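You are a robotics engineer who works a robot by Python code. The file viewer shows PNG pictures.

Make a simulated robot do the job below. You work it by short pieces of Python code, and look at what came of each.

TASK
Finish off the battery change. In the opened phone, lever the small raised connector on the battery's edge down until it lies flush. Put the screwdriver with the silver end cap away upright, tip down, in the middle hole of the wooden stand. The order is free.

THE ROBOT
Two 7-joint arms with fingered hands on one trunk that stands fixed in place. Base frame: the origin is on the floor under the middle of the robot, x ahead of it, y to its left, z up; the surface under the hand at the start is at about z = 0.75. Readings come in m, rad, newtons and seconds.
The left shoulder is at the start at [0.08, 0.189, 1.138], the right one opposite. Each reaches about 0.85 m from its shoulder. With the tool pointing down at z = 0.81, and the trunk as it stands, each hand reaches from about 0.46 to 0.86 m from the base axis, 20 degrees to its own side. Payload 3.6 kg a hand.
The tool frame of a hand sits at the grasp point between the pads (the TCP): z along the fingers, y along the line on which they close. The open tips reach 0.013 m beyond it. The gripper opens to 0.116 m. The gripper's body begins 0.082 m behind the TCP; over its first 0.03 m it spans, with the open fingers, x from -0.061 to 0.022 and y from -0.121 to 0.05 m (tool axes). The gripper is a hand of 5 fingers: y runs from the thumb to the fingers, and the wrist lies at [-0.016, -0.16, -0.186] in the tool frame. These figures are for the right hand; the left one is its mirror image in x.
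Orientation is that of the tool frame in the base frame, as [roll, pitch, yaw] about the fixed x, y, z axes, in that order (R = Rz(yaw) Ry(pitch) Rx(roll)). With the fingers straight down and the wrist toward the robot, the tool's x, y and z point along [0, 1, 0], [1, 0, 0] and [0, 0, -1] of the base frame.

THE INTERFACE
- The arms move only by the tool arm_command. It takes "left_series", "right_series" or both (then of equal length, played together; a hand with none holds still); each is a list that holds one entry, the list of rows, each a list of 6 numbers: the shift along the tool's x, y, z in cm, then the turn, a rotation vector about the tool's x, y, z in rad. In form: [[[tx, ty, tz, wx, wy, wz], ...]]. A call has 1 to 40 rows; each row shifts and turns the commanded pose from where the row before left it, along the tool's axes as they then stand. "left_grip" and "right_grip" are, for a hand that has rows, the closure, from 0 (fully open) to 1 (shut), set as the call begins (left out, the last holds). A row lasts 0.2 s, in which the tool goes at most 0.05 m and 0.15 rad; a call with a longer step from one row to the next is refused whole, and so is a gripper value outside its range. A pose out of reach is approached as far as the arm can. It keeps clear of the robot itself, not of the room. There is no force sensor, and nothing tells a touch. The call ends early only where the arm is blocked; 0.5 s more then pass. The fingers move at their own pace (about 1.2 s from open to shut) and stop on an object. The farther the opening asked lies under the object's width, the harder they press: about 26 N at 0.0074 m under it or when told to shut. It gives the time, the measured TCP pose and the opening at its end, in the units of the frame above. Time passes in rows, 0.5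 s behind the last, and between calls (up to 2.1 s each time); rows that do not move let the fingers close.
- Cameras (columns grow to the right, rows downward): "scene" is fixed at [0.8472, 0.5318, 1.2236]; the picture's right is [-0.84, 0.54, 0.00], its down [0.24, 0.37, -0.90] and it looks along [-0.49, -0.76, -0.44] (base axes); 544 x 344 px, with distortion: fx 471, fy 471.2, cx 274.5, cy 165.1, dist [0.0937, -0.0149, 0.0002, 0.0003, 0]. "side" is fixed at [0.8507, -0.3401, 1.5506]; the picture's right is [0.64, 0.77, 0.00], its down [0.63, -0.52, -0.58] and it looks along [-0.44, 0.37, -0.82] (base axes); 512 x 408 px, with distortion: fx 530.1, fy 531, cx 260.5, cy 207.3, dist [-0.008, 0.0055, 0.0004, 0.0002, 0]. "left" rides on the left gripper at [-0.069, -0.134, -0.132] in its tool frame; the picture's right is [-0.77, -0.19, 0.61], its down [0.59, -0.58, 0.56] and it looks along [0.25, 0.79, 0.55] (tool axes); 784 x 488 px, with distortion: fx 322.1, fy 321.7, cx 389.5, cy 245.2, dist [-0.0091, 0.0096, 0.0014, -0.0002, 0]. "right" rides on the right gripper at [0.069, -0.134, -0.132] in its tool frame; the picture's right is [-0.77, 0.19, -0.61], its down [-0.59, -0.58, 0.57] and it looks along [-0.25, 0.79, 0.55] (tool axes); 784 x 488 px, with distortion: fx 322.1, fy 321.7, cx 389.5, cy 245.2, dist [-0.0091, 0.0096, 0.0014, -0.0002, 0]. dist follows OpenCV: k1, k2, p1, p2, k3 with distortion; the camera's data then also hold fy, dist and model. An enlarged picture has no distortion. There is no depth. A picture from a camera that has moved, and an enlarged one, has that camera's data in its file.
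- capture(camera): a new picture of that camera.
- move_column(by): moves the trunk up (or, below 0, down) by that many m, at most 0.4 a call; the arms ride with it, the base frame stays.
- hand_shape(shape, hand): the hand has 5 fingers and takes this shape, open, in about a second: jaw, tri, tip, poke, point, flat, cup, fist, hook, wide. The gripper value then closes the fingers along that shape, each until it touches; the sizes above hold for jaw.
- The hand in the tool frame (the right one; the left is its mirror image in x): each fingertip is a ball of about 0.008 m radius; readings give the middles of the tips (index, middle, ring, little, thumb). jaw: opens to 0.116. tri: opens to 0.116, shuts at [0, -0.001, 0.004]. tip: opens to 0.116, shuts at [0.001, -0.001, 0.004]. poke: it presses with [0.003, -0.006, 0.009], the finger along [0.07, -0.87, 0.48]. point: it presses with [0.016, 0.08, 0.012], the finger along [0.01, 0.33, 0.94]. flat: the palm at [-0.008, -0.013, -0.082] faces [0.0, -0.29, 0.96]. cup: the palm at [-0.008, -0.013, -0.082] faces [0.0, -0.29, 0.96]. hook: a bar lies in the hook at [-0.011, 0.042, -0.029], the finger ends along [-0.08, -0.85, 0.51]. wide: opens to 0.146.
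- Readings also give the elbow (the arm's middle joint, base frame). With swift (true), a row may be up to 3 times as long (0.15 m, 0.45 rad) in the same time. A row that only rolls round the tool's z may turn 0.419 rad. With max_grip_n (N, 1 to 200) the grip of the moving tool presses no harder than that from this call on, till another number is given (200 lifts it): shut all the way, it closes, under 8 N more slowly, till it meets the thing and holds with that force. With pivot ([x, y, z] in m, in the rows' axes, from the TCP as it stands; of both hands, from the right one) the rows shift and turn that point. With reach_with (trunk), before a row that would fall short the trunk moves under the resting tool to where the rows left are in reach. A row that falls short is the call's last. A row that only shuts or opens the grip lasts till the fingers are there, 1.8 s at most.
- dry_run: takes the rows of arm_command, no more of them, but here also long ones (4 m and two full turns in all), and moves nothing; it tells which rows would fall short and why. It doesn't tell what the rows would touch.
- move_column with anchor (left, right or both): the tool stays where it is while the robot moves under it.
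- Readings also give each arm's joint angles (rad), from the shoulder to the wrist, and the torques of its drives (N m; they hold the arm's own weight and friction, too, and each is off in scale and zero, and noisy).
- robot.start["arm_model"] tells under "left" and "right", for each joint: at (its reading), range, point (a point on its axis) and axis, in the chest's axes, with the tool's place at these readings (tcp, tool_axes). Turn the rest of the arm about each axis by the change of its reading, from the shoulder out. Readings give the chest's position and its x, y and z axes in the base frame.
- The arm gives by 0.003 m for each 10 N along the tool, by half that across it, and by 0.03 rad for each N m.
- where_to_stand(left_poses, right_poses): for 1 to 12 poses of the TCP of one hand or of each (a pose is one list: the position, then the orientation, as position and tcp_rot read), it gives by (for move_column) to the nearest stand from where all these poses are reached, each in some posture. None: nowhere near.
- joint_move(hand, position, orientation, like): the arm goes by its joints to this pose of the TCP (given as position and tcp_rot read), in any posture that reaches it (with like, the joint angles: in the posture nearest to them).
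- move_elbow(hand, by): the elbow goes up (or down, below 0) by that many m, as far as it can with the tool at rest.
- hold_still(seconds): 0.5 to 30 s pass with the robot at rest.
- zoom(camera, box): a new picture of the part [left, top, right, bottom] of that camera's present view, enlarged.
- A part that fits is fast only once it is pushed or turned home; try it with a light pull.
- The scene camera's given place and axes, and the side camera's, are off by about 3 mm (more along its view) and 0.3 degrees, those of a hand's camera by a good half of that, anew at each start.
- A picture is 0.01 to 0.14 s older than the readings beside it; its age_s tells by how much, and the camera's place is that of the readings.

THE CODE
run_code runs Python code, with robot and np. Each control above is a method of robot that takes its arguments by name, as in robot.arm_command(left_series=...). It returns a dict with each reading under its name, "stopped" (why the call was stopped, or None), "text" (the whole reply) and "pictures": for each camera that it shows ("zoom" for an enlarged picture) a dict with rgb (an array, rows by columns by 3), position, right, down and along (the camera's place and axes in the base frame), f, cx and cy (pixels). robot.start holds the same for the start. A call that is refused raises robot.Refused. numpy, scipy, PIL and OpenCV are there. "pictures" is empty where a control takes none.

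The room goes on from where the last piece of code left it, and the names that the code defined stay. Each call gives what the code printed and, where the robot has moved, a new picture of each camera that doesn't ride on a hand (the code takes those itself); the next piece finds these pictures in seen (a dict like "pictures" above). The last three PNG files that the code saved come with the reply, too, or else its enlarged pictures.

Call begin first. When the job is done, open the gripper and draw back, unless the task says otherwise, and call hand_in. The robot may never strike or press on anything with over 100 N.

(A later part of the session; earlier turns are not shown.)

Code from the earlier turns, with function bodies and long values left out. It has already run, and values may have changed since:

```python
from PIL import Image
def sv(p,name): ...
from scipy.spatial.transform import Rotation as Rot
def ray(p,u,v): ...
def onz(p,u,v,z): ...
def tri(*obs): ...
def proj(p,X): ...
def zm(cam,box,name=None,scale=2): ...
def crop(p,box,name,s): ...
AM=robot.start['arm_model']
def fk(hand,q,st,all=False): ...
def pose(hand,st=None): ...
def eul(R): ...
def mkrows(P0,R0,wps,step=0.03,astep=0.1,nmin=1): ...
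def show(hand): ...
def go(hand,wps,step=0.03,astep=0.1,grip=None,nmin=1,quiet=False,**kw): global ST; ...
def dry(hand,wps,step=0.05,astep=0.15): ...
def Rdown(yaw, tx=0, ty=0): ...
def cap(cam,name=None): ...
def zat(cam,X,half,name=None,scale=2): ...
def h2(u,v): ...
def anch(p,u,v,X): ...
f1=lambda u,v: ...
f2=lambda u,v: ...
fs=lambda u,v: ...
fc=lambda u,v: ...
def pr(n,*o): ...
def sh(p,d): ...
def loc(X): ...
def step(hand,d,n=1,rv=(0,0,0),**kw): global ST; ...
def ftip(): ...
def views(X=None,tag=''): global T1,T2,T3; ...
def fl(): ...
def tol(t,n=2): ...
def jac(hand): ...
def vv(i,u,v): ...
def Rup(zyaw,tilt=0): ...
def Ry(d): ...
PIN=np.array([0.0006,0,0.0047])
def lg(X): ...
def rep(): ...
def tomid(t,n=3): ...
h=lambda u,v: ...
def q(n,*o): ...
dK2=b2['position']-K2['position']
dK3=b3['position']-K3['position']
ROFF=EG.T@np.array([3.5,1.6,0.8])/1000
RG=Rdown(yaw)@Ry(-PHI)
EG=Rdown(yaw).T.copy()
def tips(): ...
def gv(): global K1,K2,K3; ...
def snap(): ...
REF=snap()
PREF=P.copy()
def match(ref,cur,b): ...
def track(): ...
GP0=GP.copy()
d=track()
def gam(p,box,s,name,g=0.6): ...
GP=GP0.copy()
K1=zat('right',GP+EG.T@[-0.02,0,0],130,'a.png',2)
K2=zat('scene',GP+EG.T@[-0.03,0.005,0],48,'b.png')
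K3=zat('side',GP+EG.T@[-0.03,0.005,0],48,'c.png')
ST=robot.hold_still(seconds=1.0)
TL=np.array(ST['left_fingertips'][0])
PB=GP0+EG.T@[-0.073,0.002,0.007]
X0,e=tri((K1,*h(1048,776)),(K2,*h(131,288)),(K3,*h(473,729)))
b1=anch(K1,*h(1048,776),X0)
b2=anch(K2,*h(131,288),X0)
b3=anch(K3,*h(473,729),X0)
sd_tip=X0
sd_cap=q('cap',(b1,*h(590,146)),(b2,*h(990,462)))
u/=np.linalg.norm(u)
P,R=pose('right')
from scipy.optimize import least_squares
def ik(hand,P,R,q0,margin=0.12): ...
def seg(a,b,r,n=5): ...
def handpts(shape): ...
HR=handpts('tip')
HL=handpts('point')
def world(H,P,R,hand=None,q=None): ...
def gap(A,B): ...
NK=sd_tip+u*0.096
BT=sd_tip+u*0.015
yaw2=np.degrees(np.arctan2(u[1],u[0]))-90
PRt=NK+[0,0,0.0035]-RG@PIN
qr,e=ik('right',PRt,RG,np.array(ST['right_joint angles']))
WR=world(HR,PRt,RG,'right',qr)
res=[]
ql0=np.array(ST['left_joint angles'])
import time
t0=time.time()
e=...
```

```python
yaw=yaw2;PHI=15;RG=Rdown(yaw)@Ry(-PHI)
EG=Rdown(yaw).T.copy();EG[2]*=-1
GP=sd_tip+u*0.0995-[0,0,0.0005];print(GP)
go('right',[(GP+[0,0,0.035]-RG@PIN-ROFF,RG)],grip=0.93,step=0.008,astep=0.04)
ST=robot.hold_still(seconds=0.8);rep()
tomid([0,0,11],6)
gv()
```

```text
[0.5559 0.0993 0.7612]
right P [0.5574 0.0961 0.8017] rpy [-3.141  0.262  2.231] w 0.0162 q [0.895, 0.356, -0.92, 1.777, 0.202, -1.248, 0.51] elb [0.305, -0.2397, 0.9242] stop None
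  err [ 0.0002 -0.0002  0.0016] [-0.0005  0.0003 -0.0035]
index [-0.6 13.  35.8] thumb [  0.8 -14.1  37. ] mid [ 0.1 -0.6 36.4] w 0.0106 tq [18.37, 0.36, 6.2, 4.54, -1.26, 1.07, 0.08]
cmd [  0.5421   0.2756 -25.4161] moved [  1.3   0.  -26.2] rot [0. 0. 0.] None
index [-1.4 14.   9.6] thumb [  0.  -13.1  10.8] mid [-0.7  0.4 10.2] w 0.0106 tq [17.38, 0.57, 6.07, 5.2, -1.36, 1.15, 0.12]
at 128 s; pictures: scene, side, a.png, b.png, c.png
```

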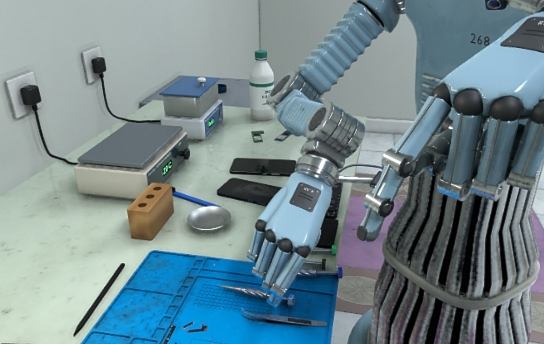

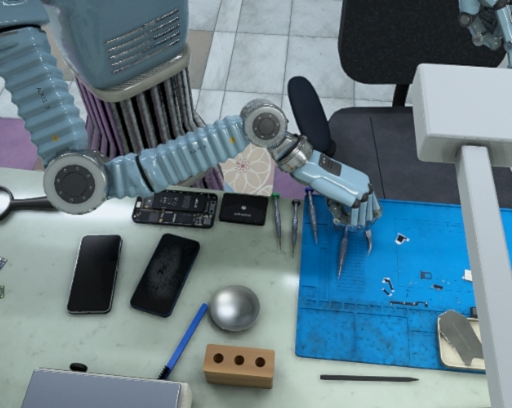

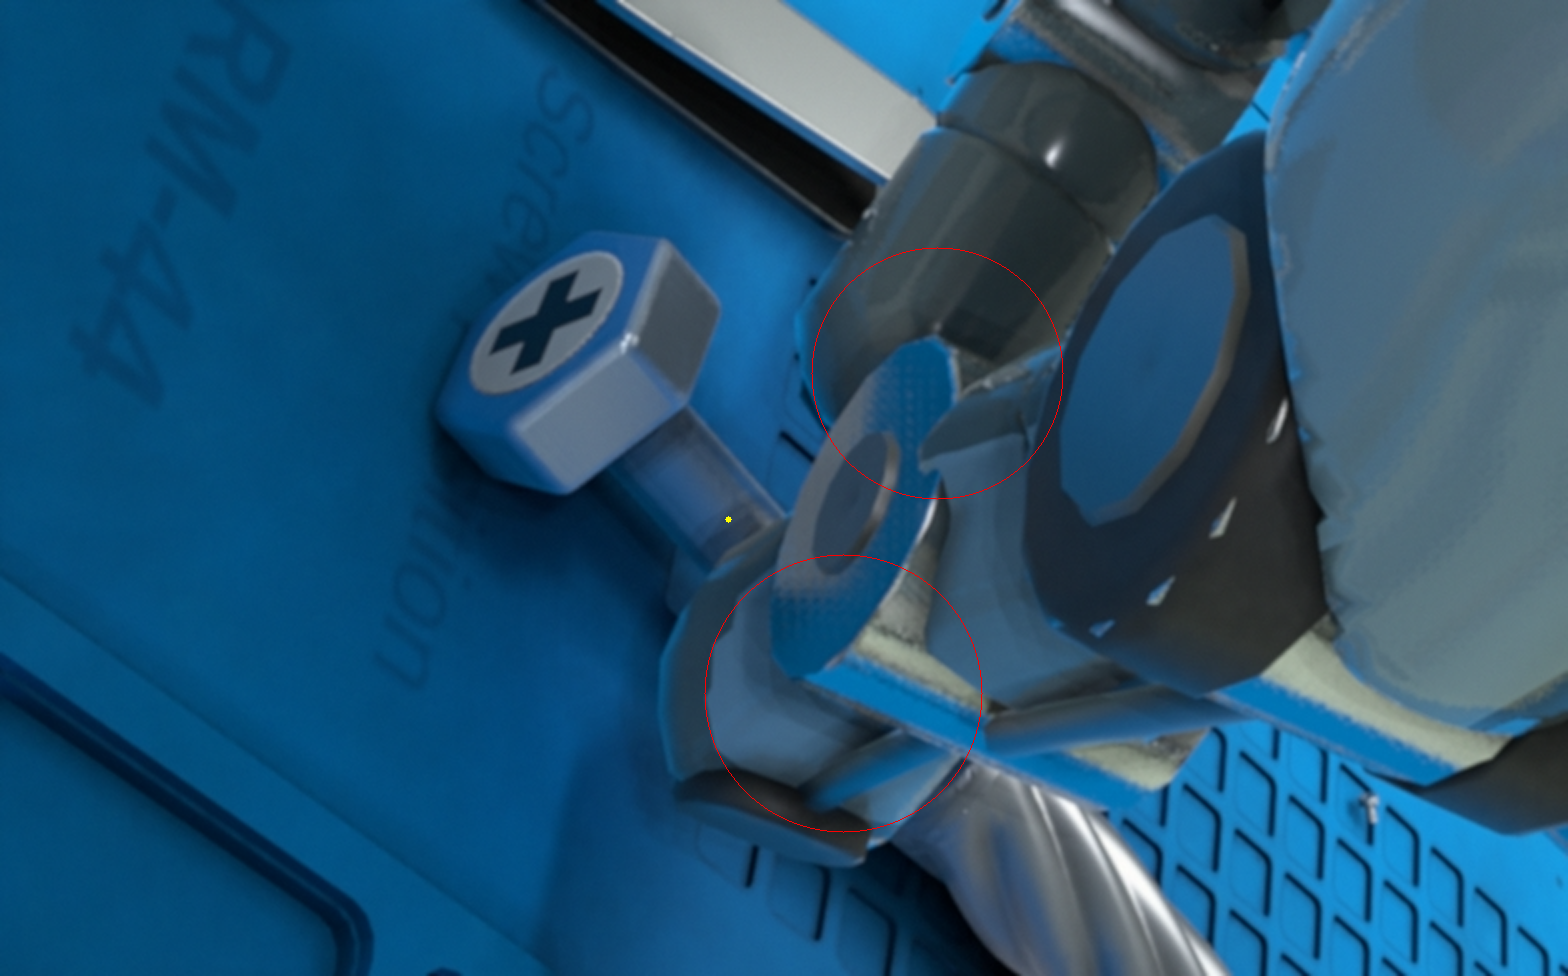

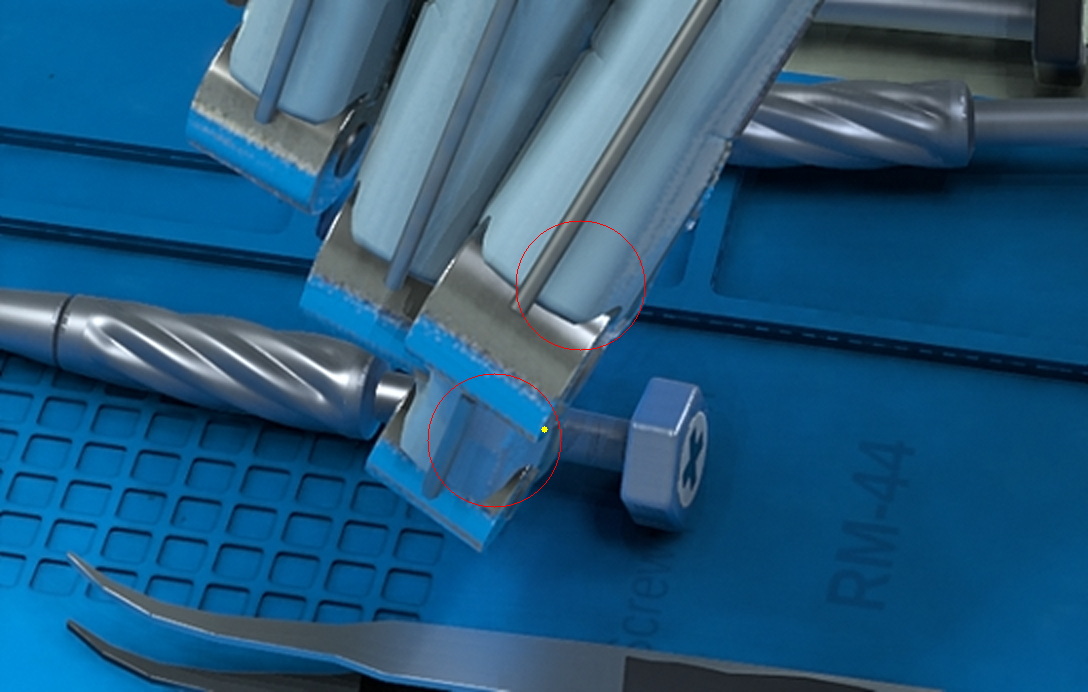

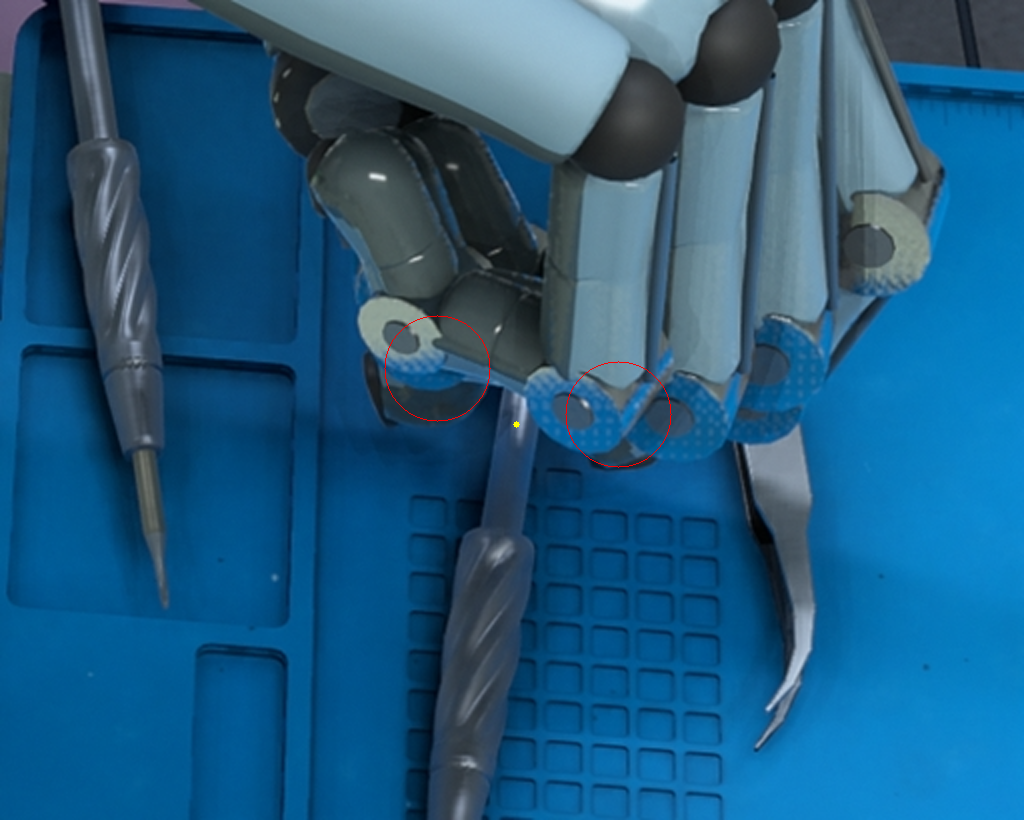

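```python
print('torque per N down',-jac('right')[:,2])
step('right',[0,0,-0.006],4,max_grip_n=8);rep()
for k in range(6):
    if ST['right_joint torques'][4]>-0.95: break
    step('right',[0,0,-0.0008],1);rep()
for k in range(2):
    ST=robot.arm_command(right_series=[[[0]*6]*2],right_grip=1.0,max_grip_n=8);rep();print(ST['right_fingertips'][0],ST['right_fingertips'][4])
gv()
```

```text
torque per N down [-0.4942  0.1089 -0.3137 -0.3098  0.1198 -0.1179 -0.0051]
cmd [ 0.  0. -6.] moved [ 0.2  2.2 -4.2] rot [0. 0. 0.] None
index [ 0.2 15.5  5.4] thumb [  1.7 -11.6   6.6] mid [0.9 1.9 6. ] w 0.0106 tq [17.51, -0.67, 5.54, 4.71, -1.22, 1.14, 0.1]
cmd [ 0.   0.  -0.8] moved [-1.7 -2.  -2. ] rot [0. 0. 0.] None
index [-0.3 12.9  3.4] thumb [  1.1 -14.2   4.6] mid [ 0.4 -0.6  4. ] w 0.0106 tq [18.41, -0.69, 6.26, 4.35, -1.17, 0.94, 0.04]
cmd [ 0.   0.  -0.8] moved [ 0.8 -0.9 -0.8] rot [0. 0. 0.] None
index [-1.5 13.   2.6] thumb [ -0.1 -14.1   3.8] mid [-0.8 -0.6  3.2] w 0.0106 tq [16.93, 0.41, 6.03, 4.75, -1.17, 1.01, 0.09]
cmd [ 0.   0.  -0.8] moved [ 0.2  1.8 -1.2] rot [0. 0. 0.] None
index [-0.2 14.3  1.4] thumb [  1.2 -12.8   2.6] mid [0.5 0.7 2. ] w 0.0104 tq [16.31, -0.74, 5.38, 4.45, -1.13, 1.11, 0.18]
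cmd [ 0.   0.  -0.8] moved [-0.5 -0.5 -0.3] rot [0. 0. 0.] None
index [ 0.1 12.   2.4] thumb [  0.7 -12.7   2.7] mid [ 0.4 -0.4  2.6] w 0.0096 tq [17.55, 0.22, 5.61, 4.65, -1.29, 1.12, 0.07]
cmd [ 0.   0.  -0.8] moved [0.3 0.6 0. ] rot [0. 0. 0.] None
index [ 0.3 13.3  1.1] thumb [  1.4 -12.5   2.9] mid [0.8 0.4 2. ] w 0.0154 tq [16.82, 0.66, 5.13, 4.06, -0.9, 0.74, 0.07]
index [ 0.9 12.7  1.8] thumb [  0.7 -11.1   2.3] mid [0.8 0.8 2.1] w 0.0095 tq [16.24, 0.27, 5.31, 3.93, -0.72, 0.8, 0.01]
[0.0012, 0.0109, 0.0042] [0.0008, -0.0129, 0.0038]
index [ 0.4 13.2  0.4] thumb [  0.7 -12.1   2.5] mid [0.5 0.5 1.5] w 0.0092 tq [16.13, 0.47, 4.86, 3.78, -0.75, 0.68, 0.02]
[0.0011, 0.0116, 0.0059] [0.0008, -0.0137, 0.0038]
at 138 s; pictures: scene, side, a.png, b.png, c.png
```

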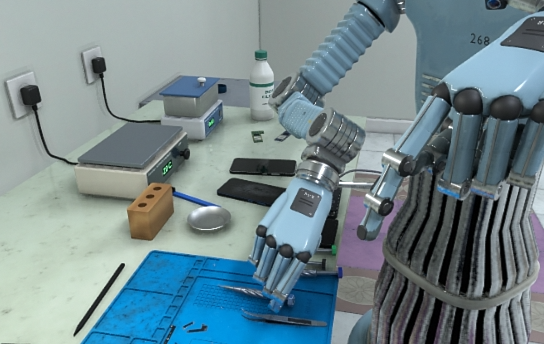

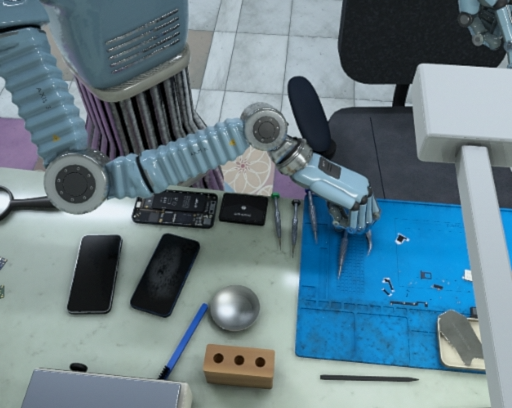

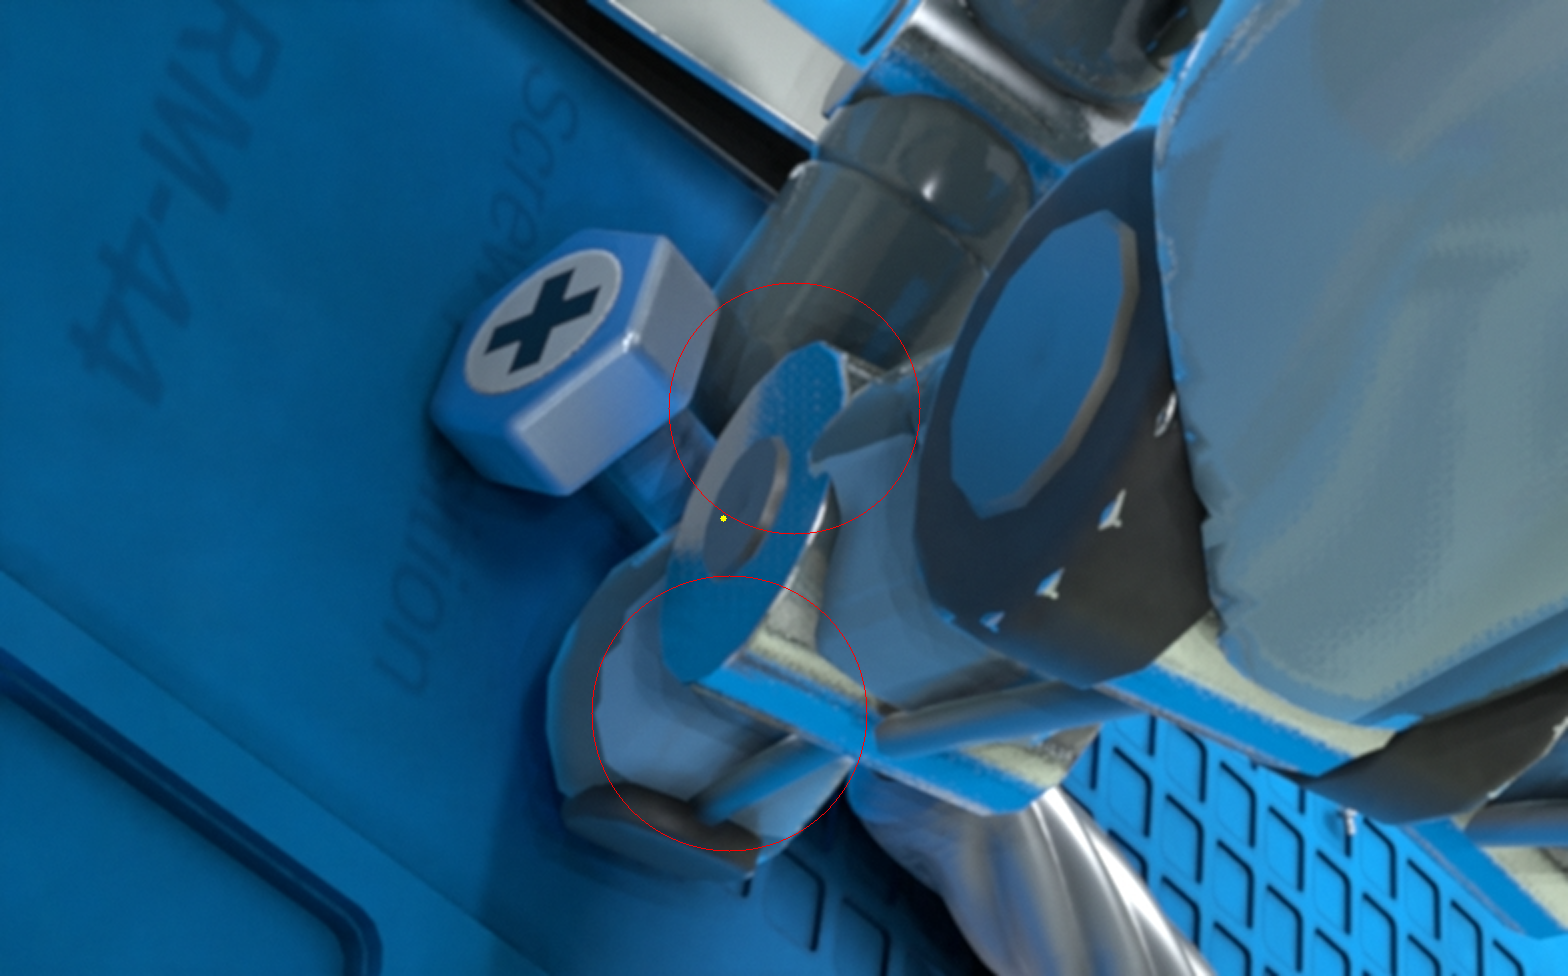

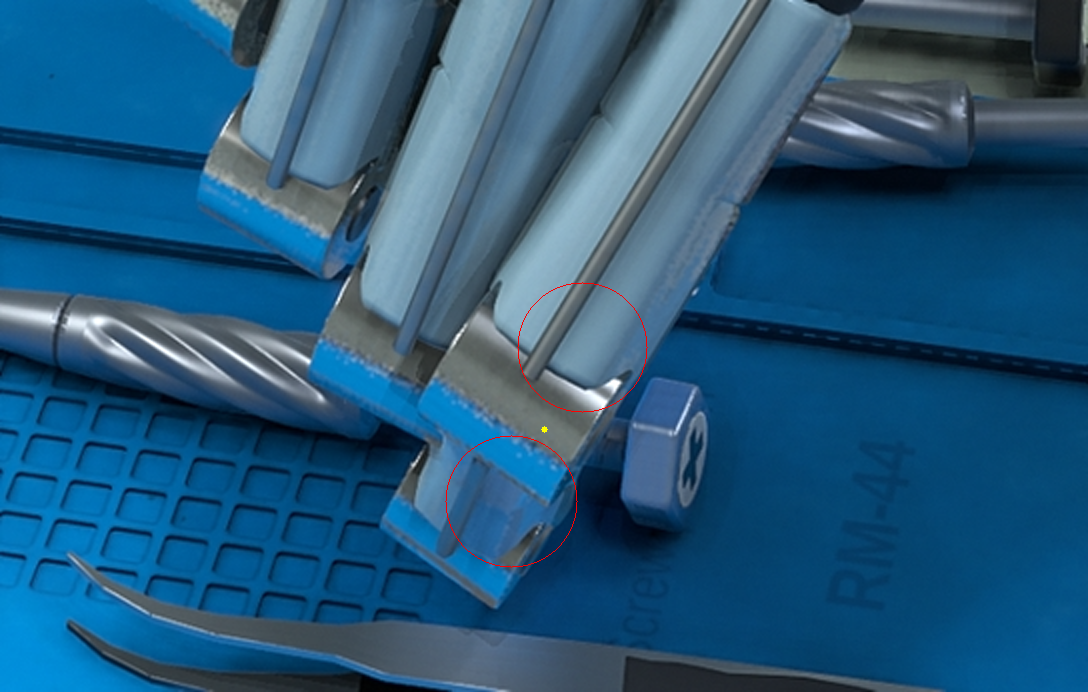

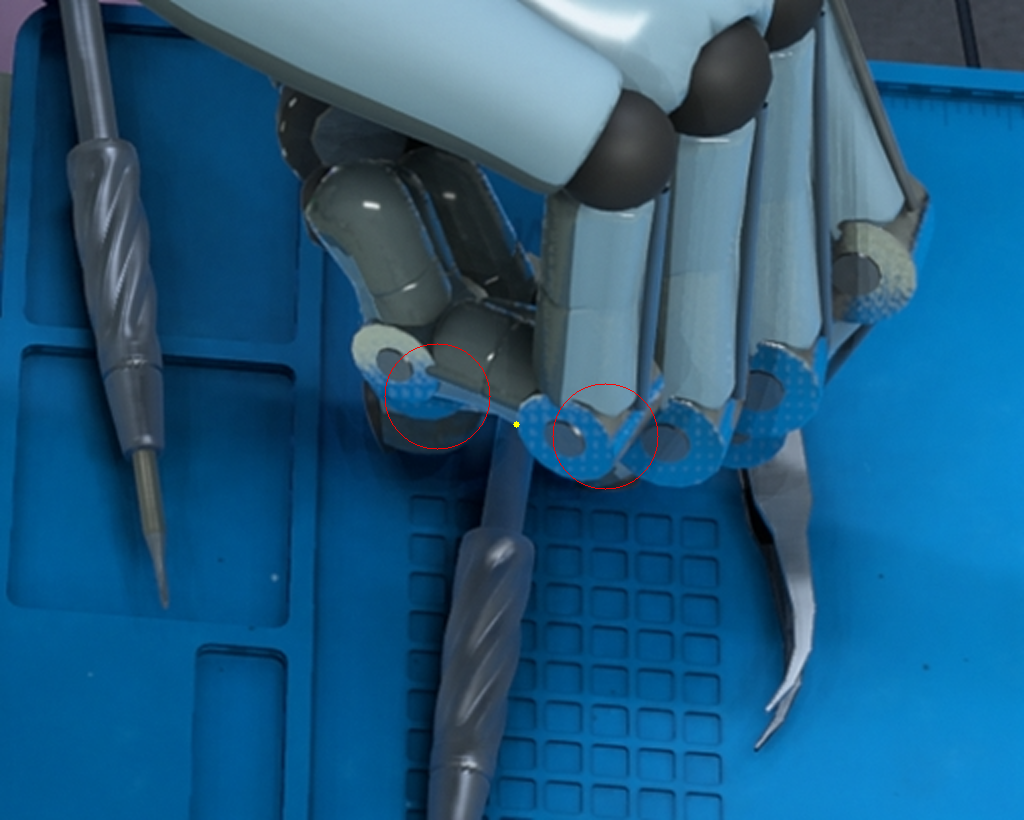

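```python
ST=robot.arm_command(right_series=[[[0]*6]*2],right_grip=1.0,max_grip_n=12);rep()
for k in range(3):
    if ST['right_width']<0.0062: break
    step('right',[0,0,0.0004],1);rep()
gv()
```

```text
index [ 1.3 12.8  2.3] thumb [  1.7 -12.5   4.4] mid [1.5 0.1 3.4] w 0.0098 tq [16.47, -0.07, 5.06, 3.68, -0.51, 0.49, -0.01]
cmd [0.  0.  0.4] moved [-0.2 -0.2 -0.1] rot [0. 0. 0.] None
index [ 1.3 12.5  2.2] thumb [  2.4 -11.1   5.6] mid [1.8 0.7 3.9] w 0.0106 tq [15.54, 0.93, 5.11, 3.97, -0.85, 0.68, 0.05]
cmd [0.  0.  0.4] moved [0.2 0.1 0.4] rot [-0.    -0.003  0.001] None
index [ 1.2 12.7  2.6] thumb [  1.6 -13.1   4.9] mid [ 1.4 -0.2  3.8] w 0.0095 tq [14.96, 0.71, 4.36, 3.84, -0.57, 0.48, 0.06]
cmd [0.  0.  0.4] moved [-0.2  0.1  0. ] rot [0. 0. 0.] None
index [ 1.4 12.6  2.6] thumb [  1.6 -14.3   4.4] mid [ 1.5 -0.8  3.5] w 0.009 tq [15.48, 0.8, 5.0, 4.12, -0.79, 0.34, 0.03]
at 141 s; pictures: scene, side, a.png, b.png, c.png
```

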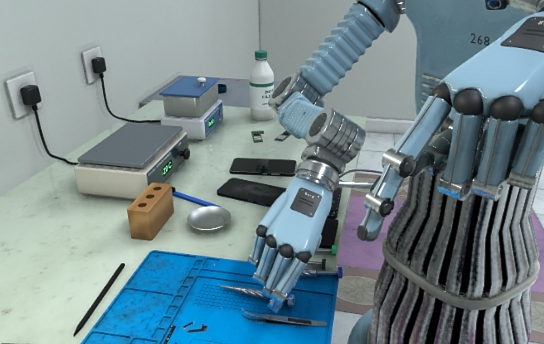

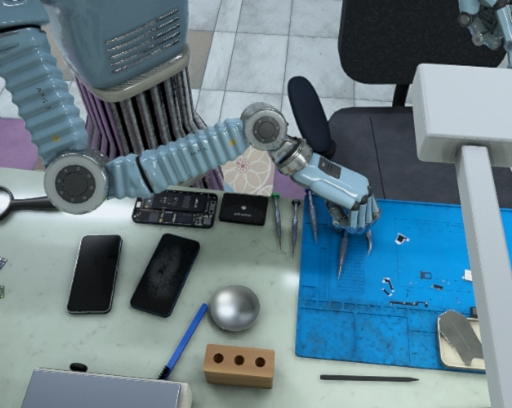

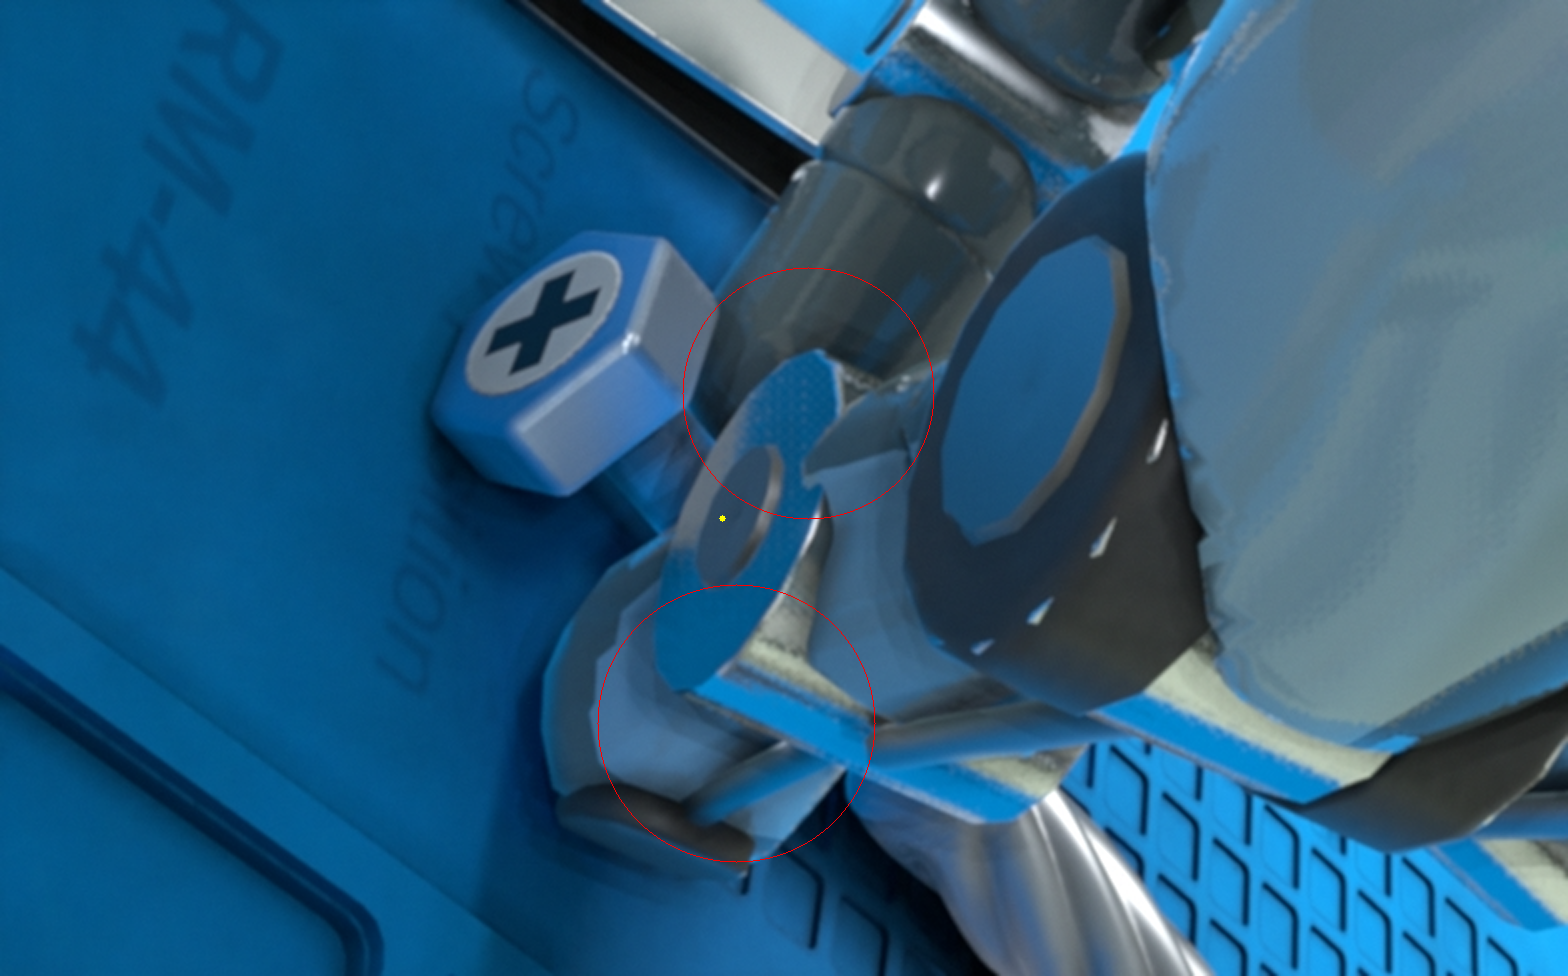

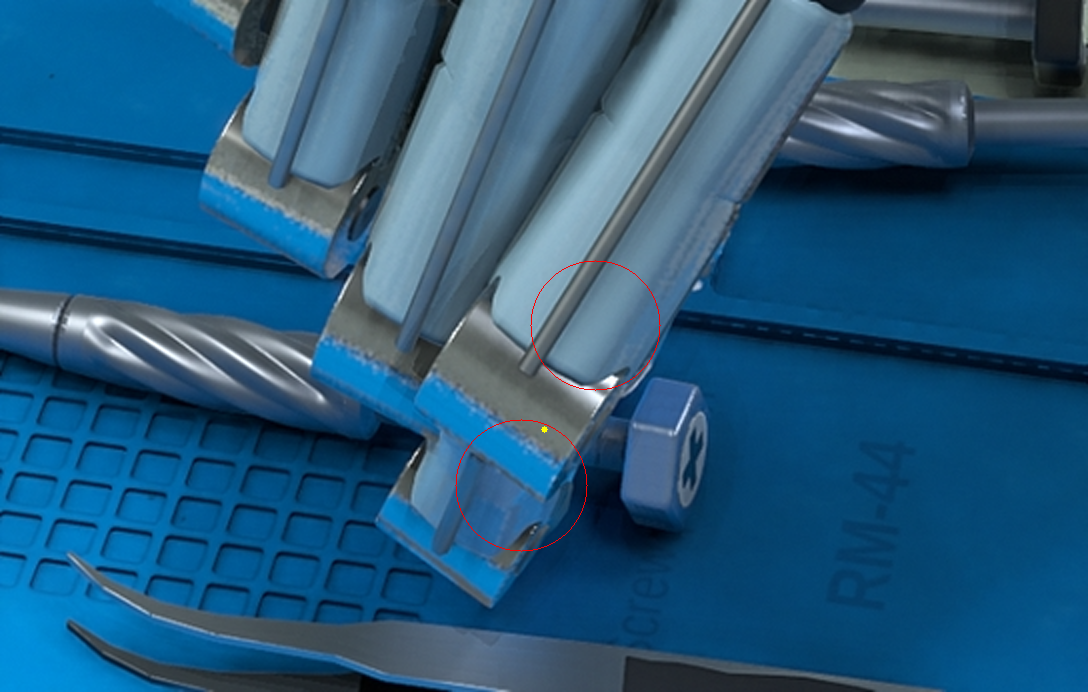

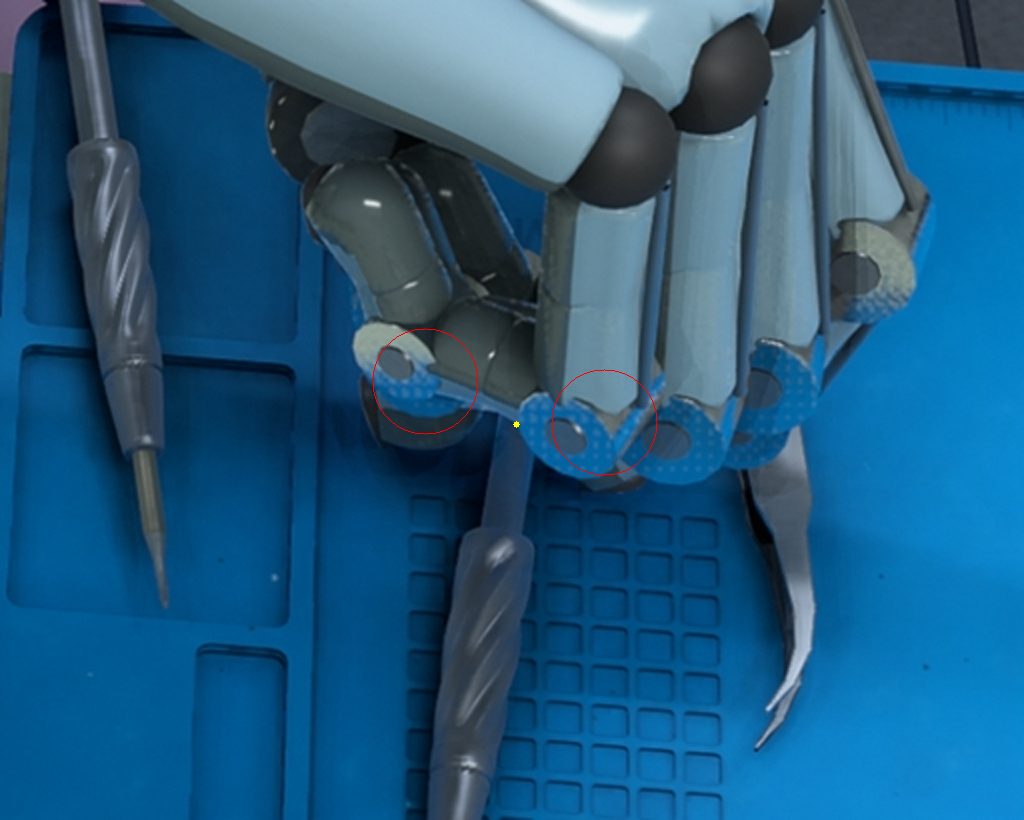

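```python
ST=robot.arm_command(right_series=[[[0]*6]*1],right_grip=0.93,max_grip_n=5)
step('right',[0,0,0.003],3);rep()
ST=robot.hold_still(seconds=0.6);rep()
for k in range(3):
    ST=robot.arm_command(right_series=[[[0]*6]*2],right_grip=1.0,max_grip_n=5);rep()
    if ST['right_width']<0.006: break
Ka=zat('side',GP+[0,0,0.005],43);Kb=zat('right',GP+[0,0,0.005],75)
for k in range(5):
    step('right',[0,0,-0.001],2);rep()
    if ST['right_joint torques'][4]>-0.6: break
gv()
im=Image.new('RGB',(512+784,488));im.paste(Image.fromarray(Ka['rgb']),(0,0));im.paste(Image.fromarray(Kb['rgb']),(512,0));im.save('b.png')
```

```text
cmd [0. 0. 3.] moved [ 0.  -1.9 -0.8] rot [0. 0. 0.] None
index [-0.1 11.5  1.7] thumb [  0.1 -13.4   4. ] mid [ 0.  -1.   2.8] w 0.0094 tq [18.44, -0.95, 5.83, 4.49, -1.15, 0.91, 0.09]
index [ 0.1 11.6  1.9] thumb [  0.3 -13.3   4.2] mid [ 0.2 -0.9  3. ] w 0.0093 tq [17.96, -0.58, 6.1, 4.9, -1.22, 1.03, 0.07]
index [0.7 7.2 2.8] thumb [ 2.3 -8.7  4.6] mid [ 1.5 -0.7  3.7] w 0.0002 tq [17.86, 0.28, 5.7, 4.83, -1.1, 1.01, 0.08]
cmd [ 0.  0. -1.] moved [0.4 1.2 0.7] rot [0. 0. 0.] None
index [2.5 7.  3.9] thumb [ 3.  -7.7  5.3] mid [ 2.8 -0.3  4.6] w 0.0002 tq [16.21, -0.52, 5.39, 3.96, -0.89, 0.89, 0.07]
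cmd [ 0.  0. -1.] moved [-0.3 -0.2 -0.2] rot [ 0.001 -0.002 -0.   ] None
index [2.5 6.7 3.8] thumb [ 3. -8.  5.] mid [ 2.8 -0.7  4.4] w 0.0002 tq [14.75, 0.6, 4.71, 3.85, -0.62, 0.6, 0.11]
cmd [ 0.  0. -1.] moved [ 0.   0.  -0.3] rot [-0.001  0.002  0.001] None
index [2.5 6.6 3.4] thumb [ 3.  -8.1  4.8] mid [ 2.8 -0.7  4.1] w 0.0002 tq [14.14, -0.28, 4.42, 3.09, -0.31, 0.41, 0.1]
at 147 s; pictures: scene, side, a.png, c.png, b.png
```

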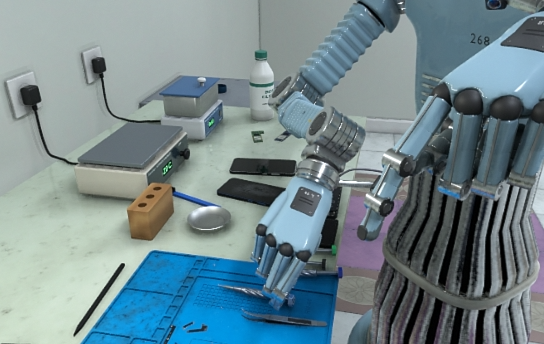

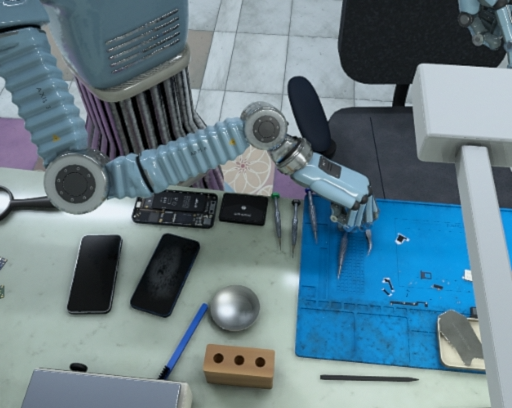

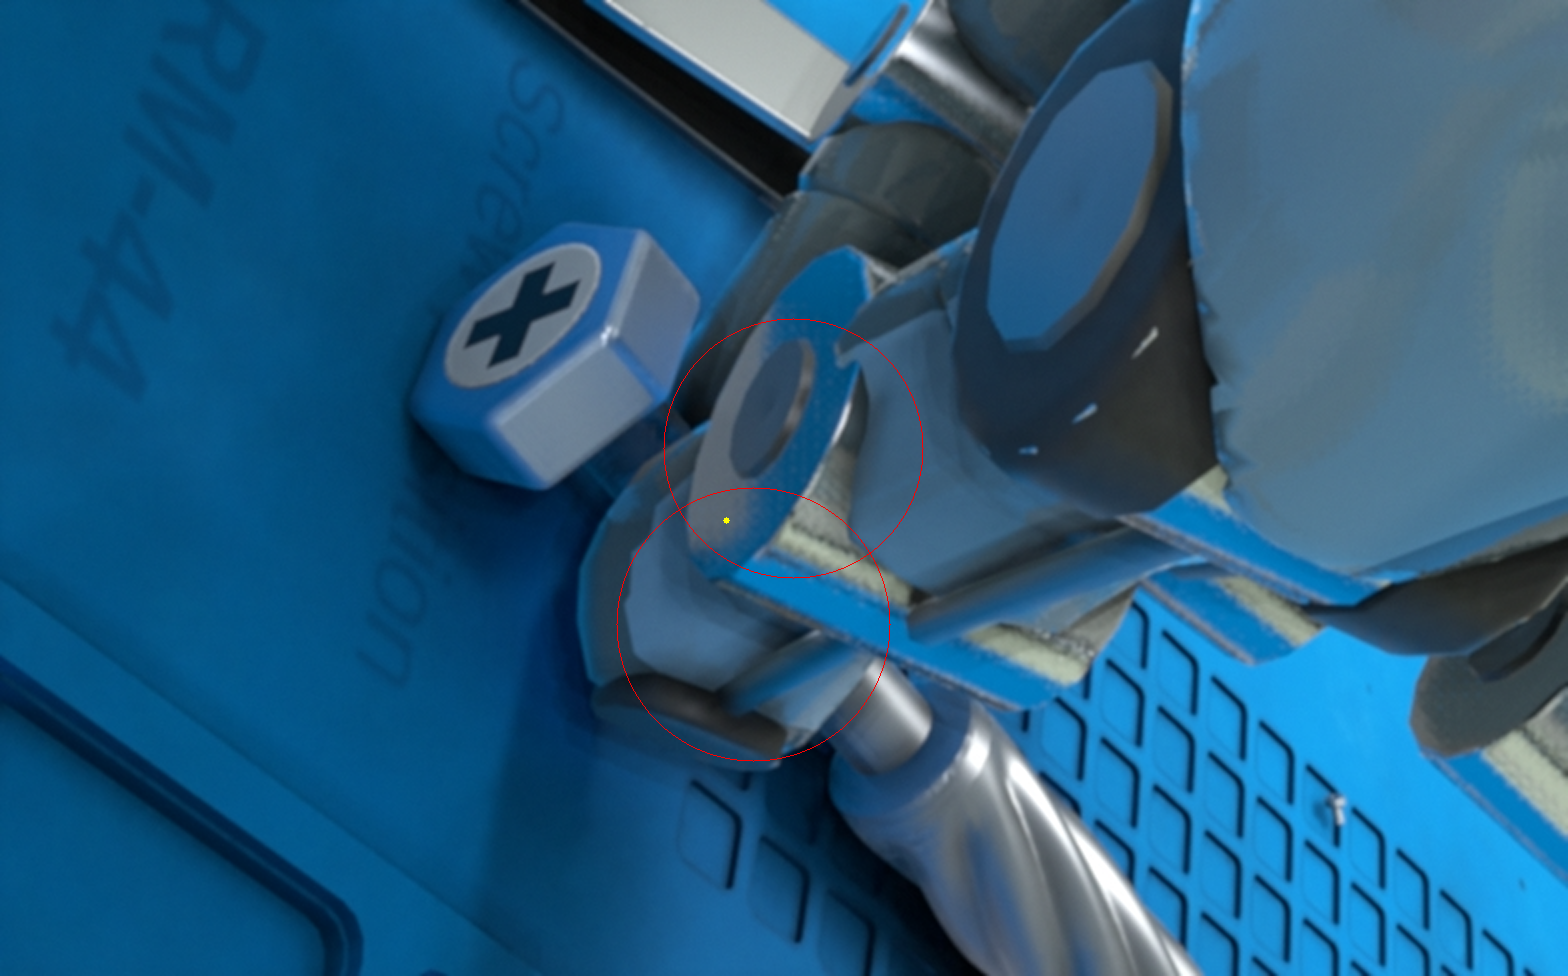

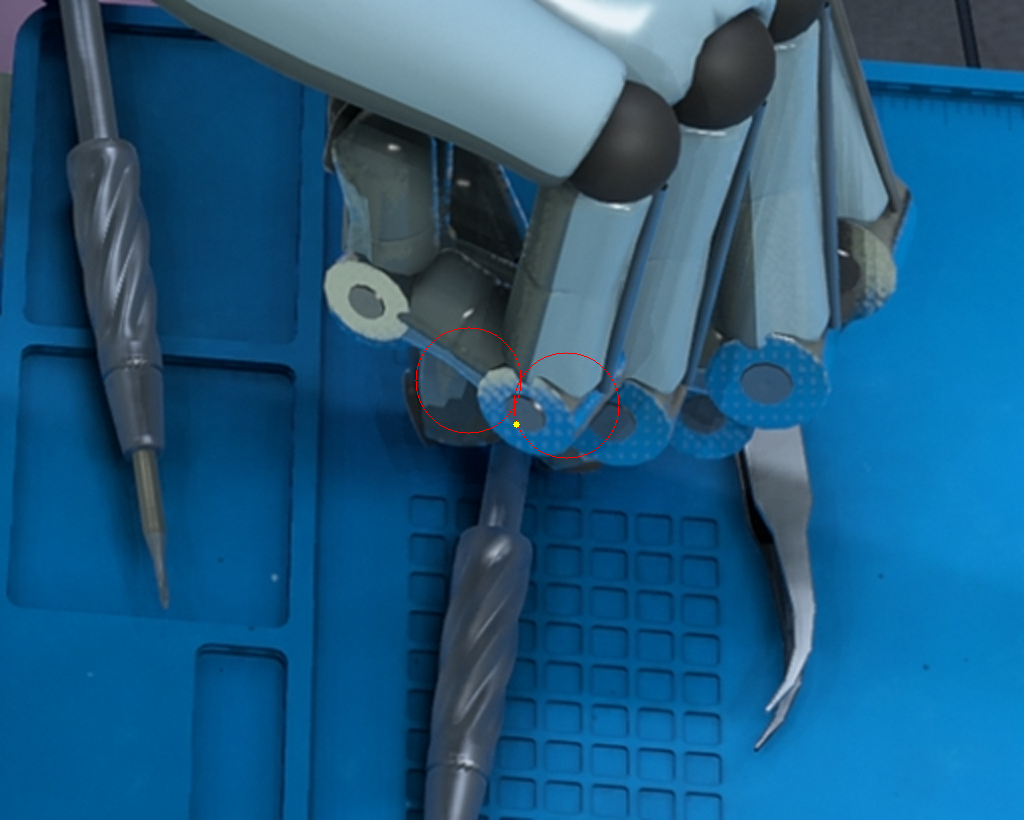

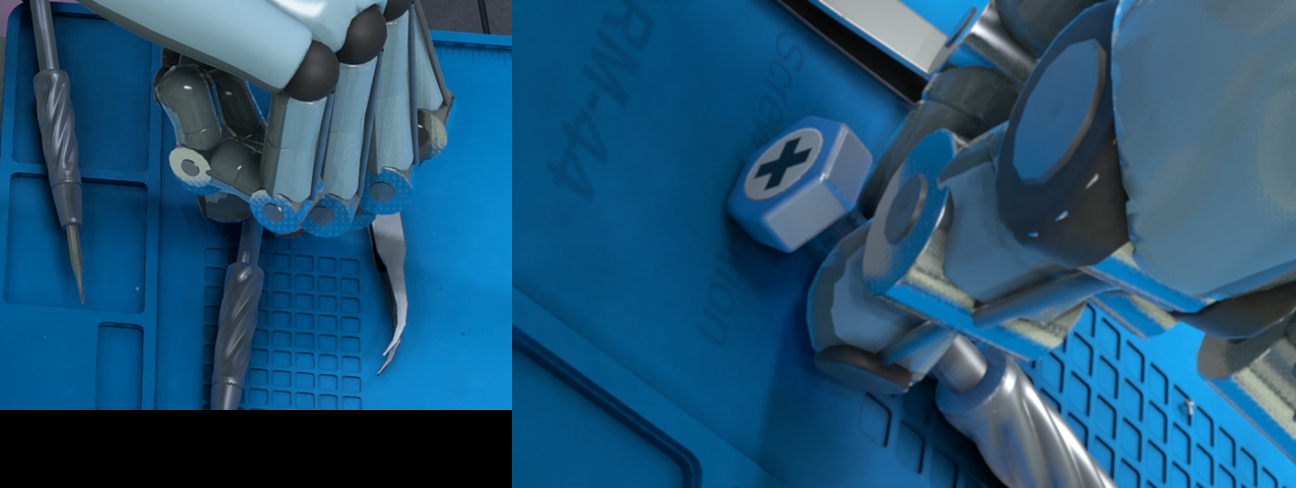

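```python
step('right',[0,0,0.009],4);rep()
Kb=zat('scene',GP+[0,0,0.005],45,'a.png')
ST=robot.hand_shape(shape='poke',hand='left')
ST=robot.hold_still(seconds=1.5);print(ST['left_fingertips'])
TLk=np.array(ST['left_fingertips'][0])
def handpts2():
    H=[];base=(-0.016,-0.095,-0.145)
    mcp=[(0.012,0.02,-0.085),(-0.012,0.018,-0.092),(-0.033,0.015,-0.095),(-0.052,0.008,-0.098)]
    for m in mcp: H+=seg(m,base,0.017,7)
    for m in mcp[1:]:
        pip=(m[0]+0.003,0.028,-0.043);dip=(m[0]+0.006,-0.005,-0.036);H+=seg(m,pip,0.013,3)+seg(pip,dip,0.012,3)+seg(dip,(dip[0],-0.028,-0.05),0.01,2)
    H+=seg(mcp[0],(0.007,0.038,-0.043),0.013,3)+seg((0.007,0.038,-0.043),(0.004,0.024,-0.009),0.012,3)+seg((0.004,0.024,-0.009),(0.003,0.002,0.005),0.01,3)
    H+=seg((0.0105,-0.006,-0.039),(0.008,-0.03,-0.03),0.013,2)+seg((0.008,-0.03,-0.03),(0.004,-0.05,-0.05),0.015,2)+seg((0.004,-0.05,-0.05),(0,-0.045,-0.1),0.02,3)
    H+=seg(base,(-0.016,-0.205,-0.217),0.045,5)+seg((0.069,-0.134,-0.132),(0,-0.13,-0.165),0.022,4)
    H=np.array(H);H[:,0]*=-1;return H
HK=handpts2()
RG25=Rdown(yaw)@Ry(-25);PRt=NK+[0,0,0.0035]-RG25@PIN
qr,e=ik('right',PRt,RG25,np.array(ST['right_joint angles']));WR=world(HR,PRt,RG25,'right',qr)
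seeds=[ql0,np.array([1.0,1.2,0.5,1.0,0.5,-1.2,0]),np.array([1.2,0.6,1.0,0.9,-0.8,-1.3,-0.8])]
res=[];t0=time.time()
for nm,H,T in (('poke',HK,TLk),('point',HL,TL)):
 for yw in (-150,-130,-110,-90,-70,-50):
  for tx in (15,25,35,45):
    for ty in (-15,0,15,30):
        Rl=Rdown(yw,tx,ty);P=BT+[0,0,0.011]-Rl@T
        if gap(world(H,P,Rl),WR)<0.012: continue
        best=None
        for s in seeds:
            ql,e=ik('left',P,Rl,s,0.15)
            if e<0.002:
                W=world(H,P,Rl,'left',ql);rng=np.array(AM['left']['range']);m=np.minimum(ql-rng[:,0],rng[:,1]-ql).min()
                c=(round(float(m),2),round(float(gap(W,WR)),3),nm,yw,tx,ty,ql.round(2),float((W[:,2]+W[:,3])[:-9].max().round(3)))
                if best is None or c[0]>best[0]: best=c
        if best: res.append(best)
for r in sorted(res,key=lambda r:-min(r[0],0.5)-10*r[1])[:25]: print(r)
print(time.time()-t0)
```

```text
cmd [0. 0. 9.] moved [ 1.7 -2.   7.7] rot [-0.001  0.    -0.001] None
index [ 0.1  5.7 11.6] thumb [ 0.3 -4.2 12.7] mid [ 0.2  0.8 12.2] w 0.0002 tq [17.47, 0.36, 6.09, 4.9, -1.24, 1.07, 0.07]
[[-0.0029, 0.0005, 0.0044], [0.0092, -0.0205, -0.0422], [0.0244, -0.0271, -0.0506], [0.0384, -0.0285, -0.0596], [-0.0076, -0.009, -0.0404]]
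(0.51, 0.029, 'poke', -110, 45, 0, array([ 1.37,  0.27, -0.99,  0.76,  1.19, -1.49, -1.23]), 1.116)
(0.51, 0.029, 'poke', -90, 45, 0, array([ 1.36,  0.23, -0.88,  0.68,  1.09, -1.5 , -0.95]), 1.116)
(0.52, 0.028, 'poke', -130, 45, 0, array([ 1.38,  0.31, -1.07,  0.85,  1.27, -1.49, -1.51]), 1.116)
(0.5, 0.028, 'poke', -50, 45, 0, array([ 1.34,  0.21, -0.73,  0.62,  0.92, -1.51, -0.33]), 1.116)
(0.59, 0.026, 'poke', -70, 45, 15, array([ 1.32,  0.37, -1.05,  1.03,  1.03, -1.41, -0.54]), 1.114)
(0.49, 0.024, 'poke', -70, 45, 0, array([ 1.34,  0.19, -0.72,  0.63,  0.93, -1.52, -0.66]), 1.116)
(0.4, 0.033, 'point', -150, 45, 0, array([ 1.5 ,  0.18, -0.76,  0.45,  1.04, -1.61, -2.13]), 1.17)
(0.48, 0.023, 'poke', -110, 35, 0, array([ 1.3 ,  0.27, -0.75,  0.72,  1.16, -1.53, -1.36]), 1.113)
(0.53, 0.021, 'poke', -90, 35, 0, array([ 1.27,  0.32, -0.76,  0.81,  1.14, -1.47, -0.99]), 1.113)
(0.54, 0.021, 'poke', -50, 35, 0, array([ 1.18,  0.34, -0.67,  0.99,  0.92, -1.47, -0.24]), 1.113)
(0.57, 0.021, 'point', -130, 45, 15, array([ 1.37,  0.51, -0.99,  1.04,  1.31, -1.44, -1.72]), 1.171)
(0.56, 0.02, 'poke', -70, 35, 0, array([ 1.23,  0.35, -0.74,  0.91,  1.06, -1.44, -0.6 ]), 1.113)
(0.48, 0.022, 'point', -150, 45, 15, array([ 1.36,  0.43, -0.86,  0.93,  1.25, -1.53, -2.14]), 1.171)
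(0.39, 0.031, 'point', -130, 45, 0, array([ 1.47,  0.23, -0.74,  0.53,  1.03, -1.61, -1.78]), 1.17)
(0.42, 0.026, 'poke', -150, 45, 0, array([ 1.3 ,  0.31, -0.93,  0.94,  1.12, -1.59, -1.84]), 1.116)
(0.42, 0.026, 'point', -110, 45, 0, array([ 1.45,  0.33, -0.88,  0.66,  1.18, -1.59, -1.37]), 1.17)
(0.57, 0.017, 'poke', -50, 35, 15, array([ 1.16,  0.4 , -0.83,  1.2 ,  0.82, -1.44, -0.2 ]), 1.111)
(0.4, 0.026, 'poke', -130, 35, 0, array([ 1.33,  0.23, -0.71,  0.65,  1.12, -1.61, -1.73]), 1.113)
(0.59, 0.016, 'poke', -130, 45, 15, array([ 1.22,  0.46, -0.96,  1.21,  1.15, -1.42, -1.58]), 1.114)
(0.49, 0.017, 'poke', -50, 35, -15, array([ 1.21,  0.26, -0.42,  0.72,  0.9 , -1.51, -0.31]), 1.103)
(0.57, 0.015, 'poke', -150, 45, 15, array([ 1.22,  0.49, -0.96,  1.21,  1.23, -1.44, -1.96]), 1.114)
(0.48, 0.015, 'poke', -50, 45, 15, array([ 1.27,  0.26, -0.84,  0.92,  0.81, -1.53, -0.3 ]), 1.114)
(0.48, 0.014, 'poke', -110, 25, 0, array([ 1.3 ,  0.29, -0.66,  0.62,  1.27, -1.52, -1.5 ]), 1.102)
(0.34, 0.027, 'poke', -150, 35, 0, array([ 1.35,  0.2 , -0.73,  0.61,  1.11, -1.66, -2.07]), 1.113)
(0.45, 0.016, 'point', -130, 35, 15, array([ 1.32,  0.4 , -0.68,  0.78,  1.22, -1.55, -1.96]), 1.158)
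23.864732265472412
at 151 s; pictures: scene, side, a.png
```

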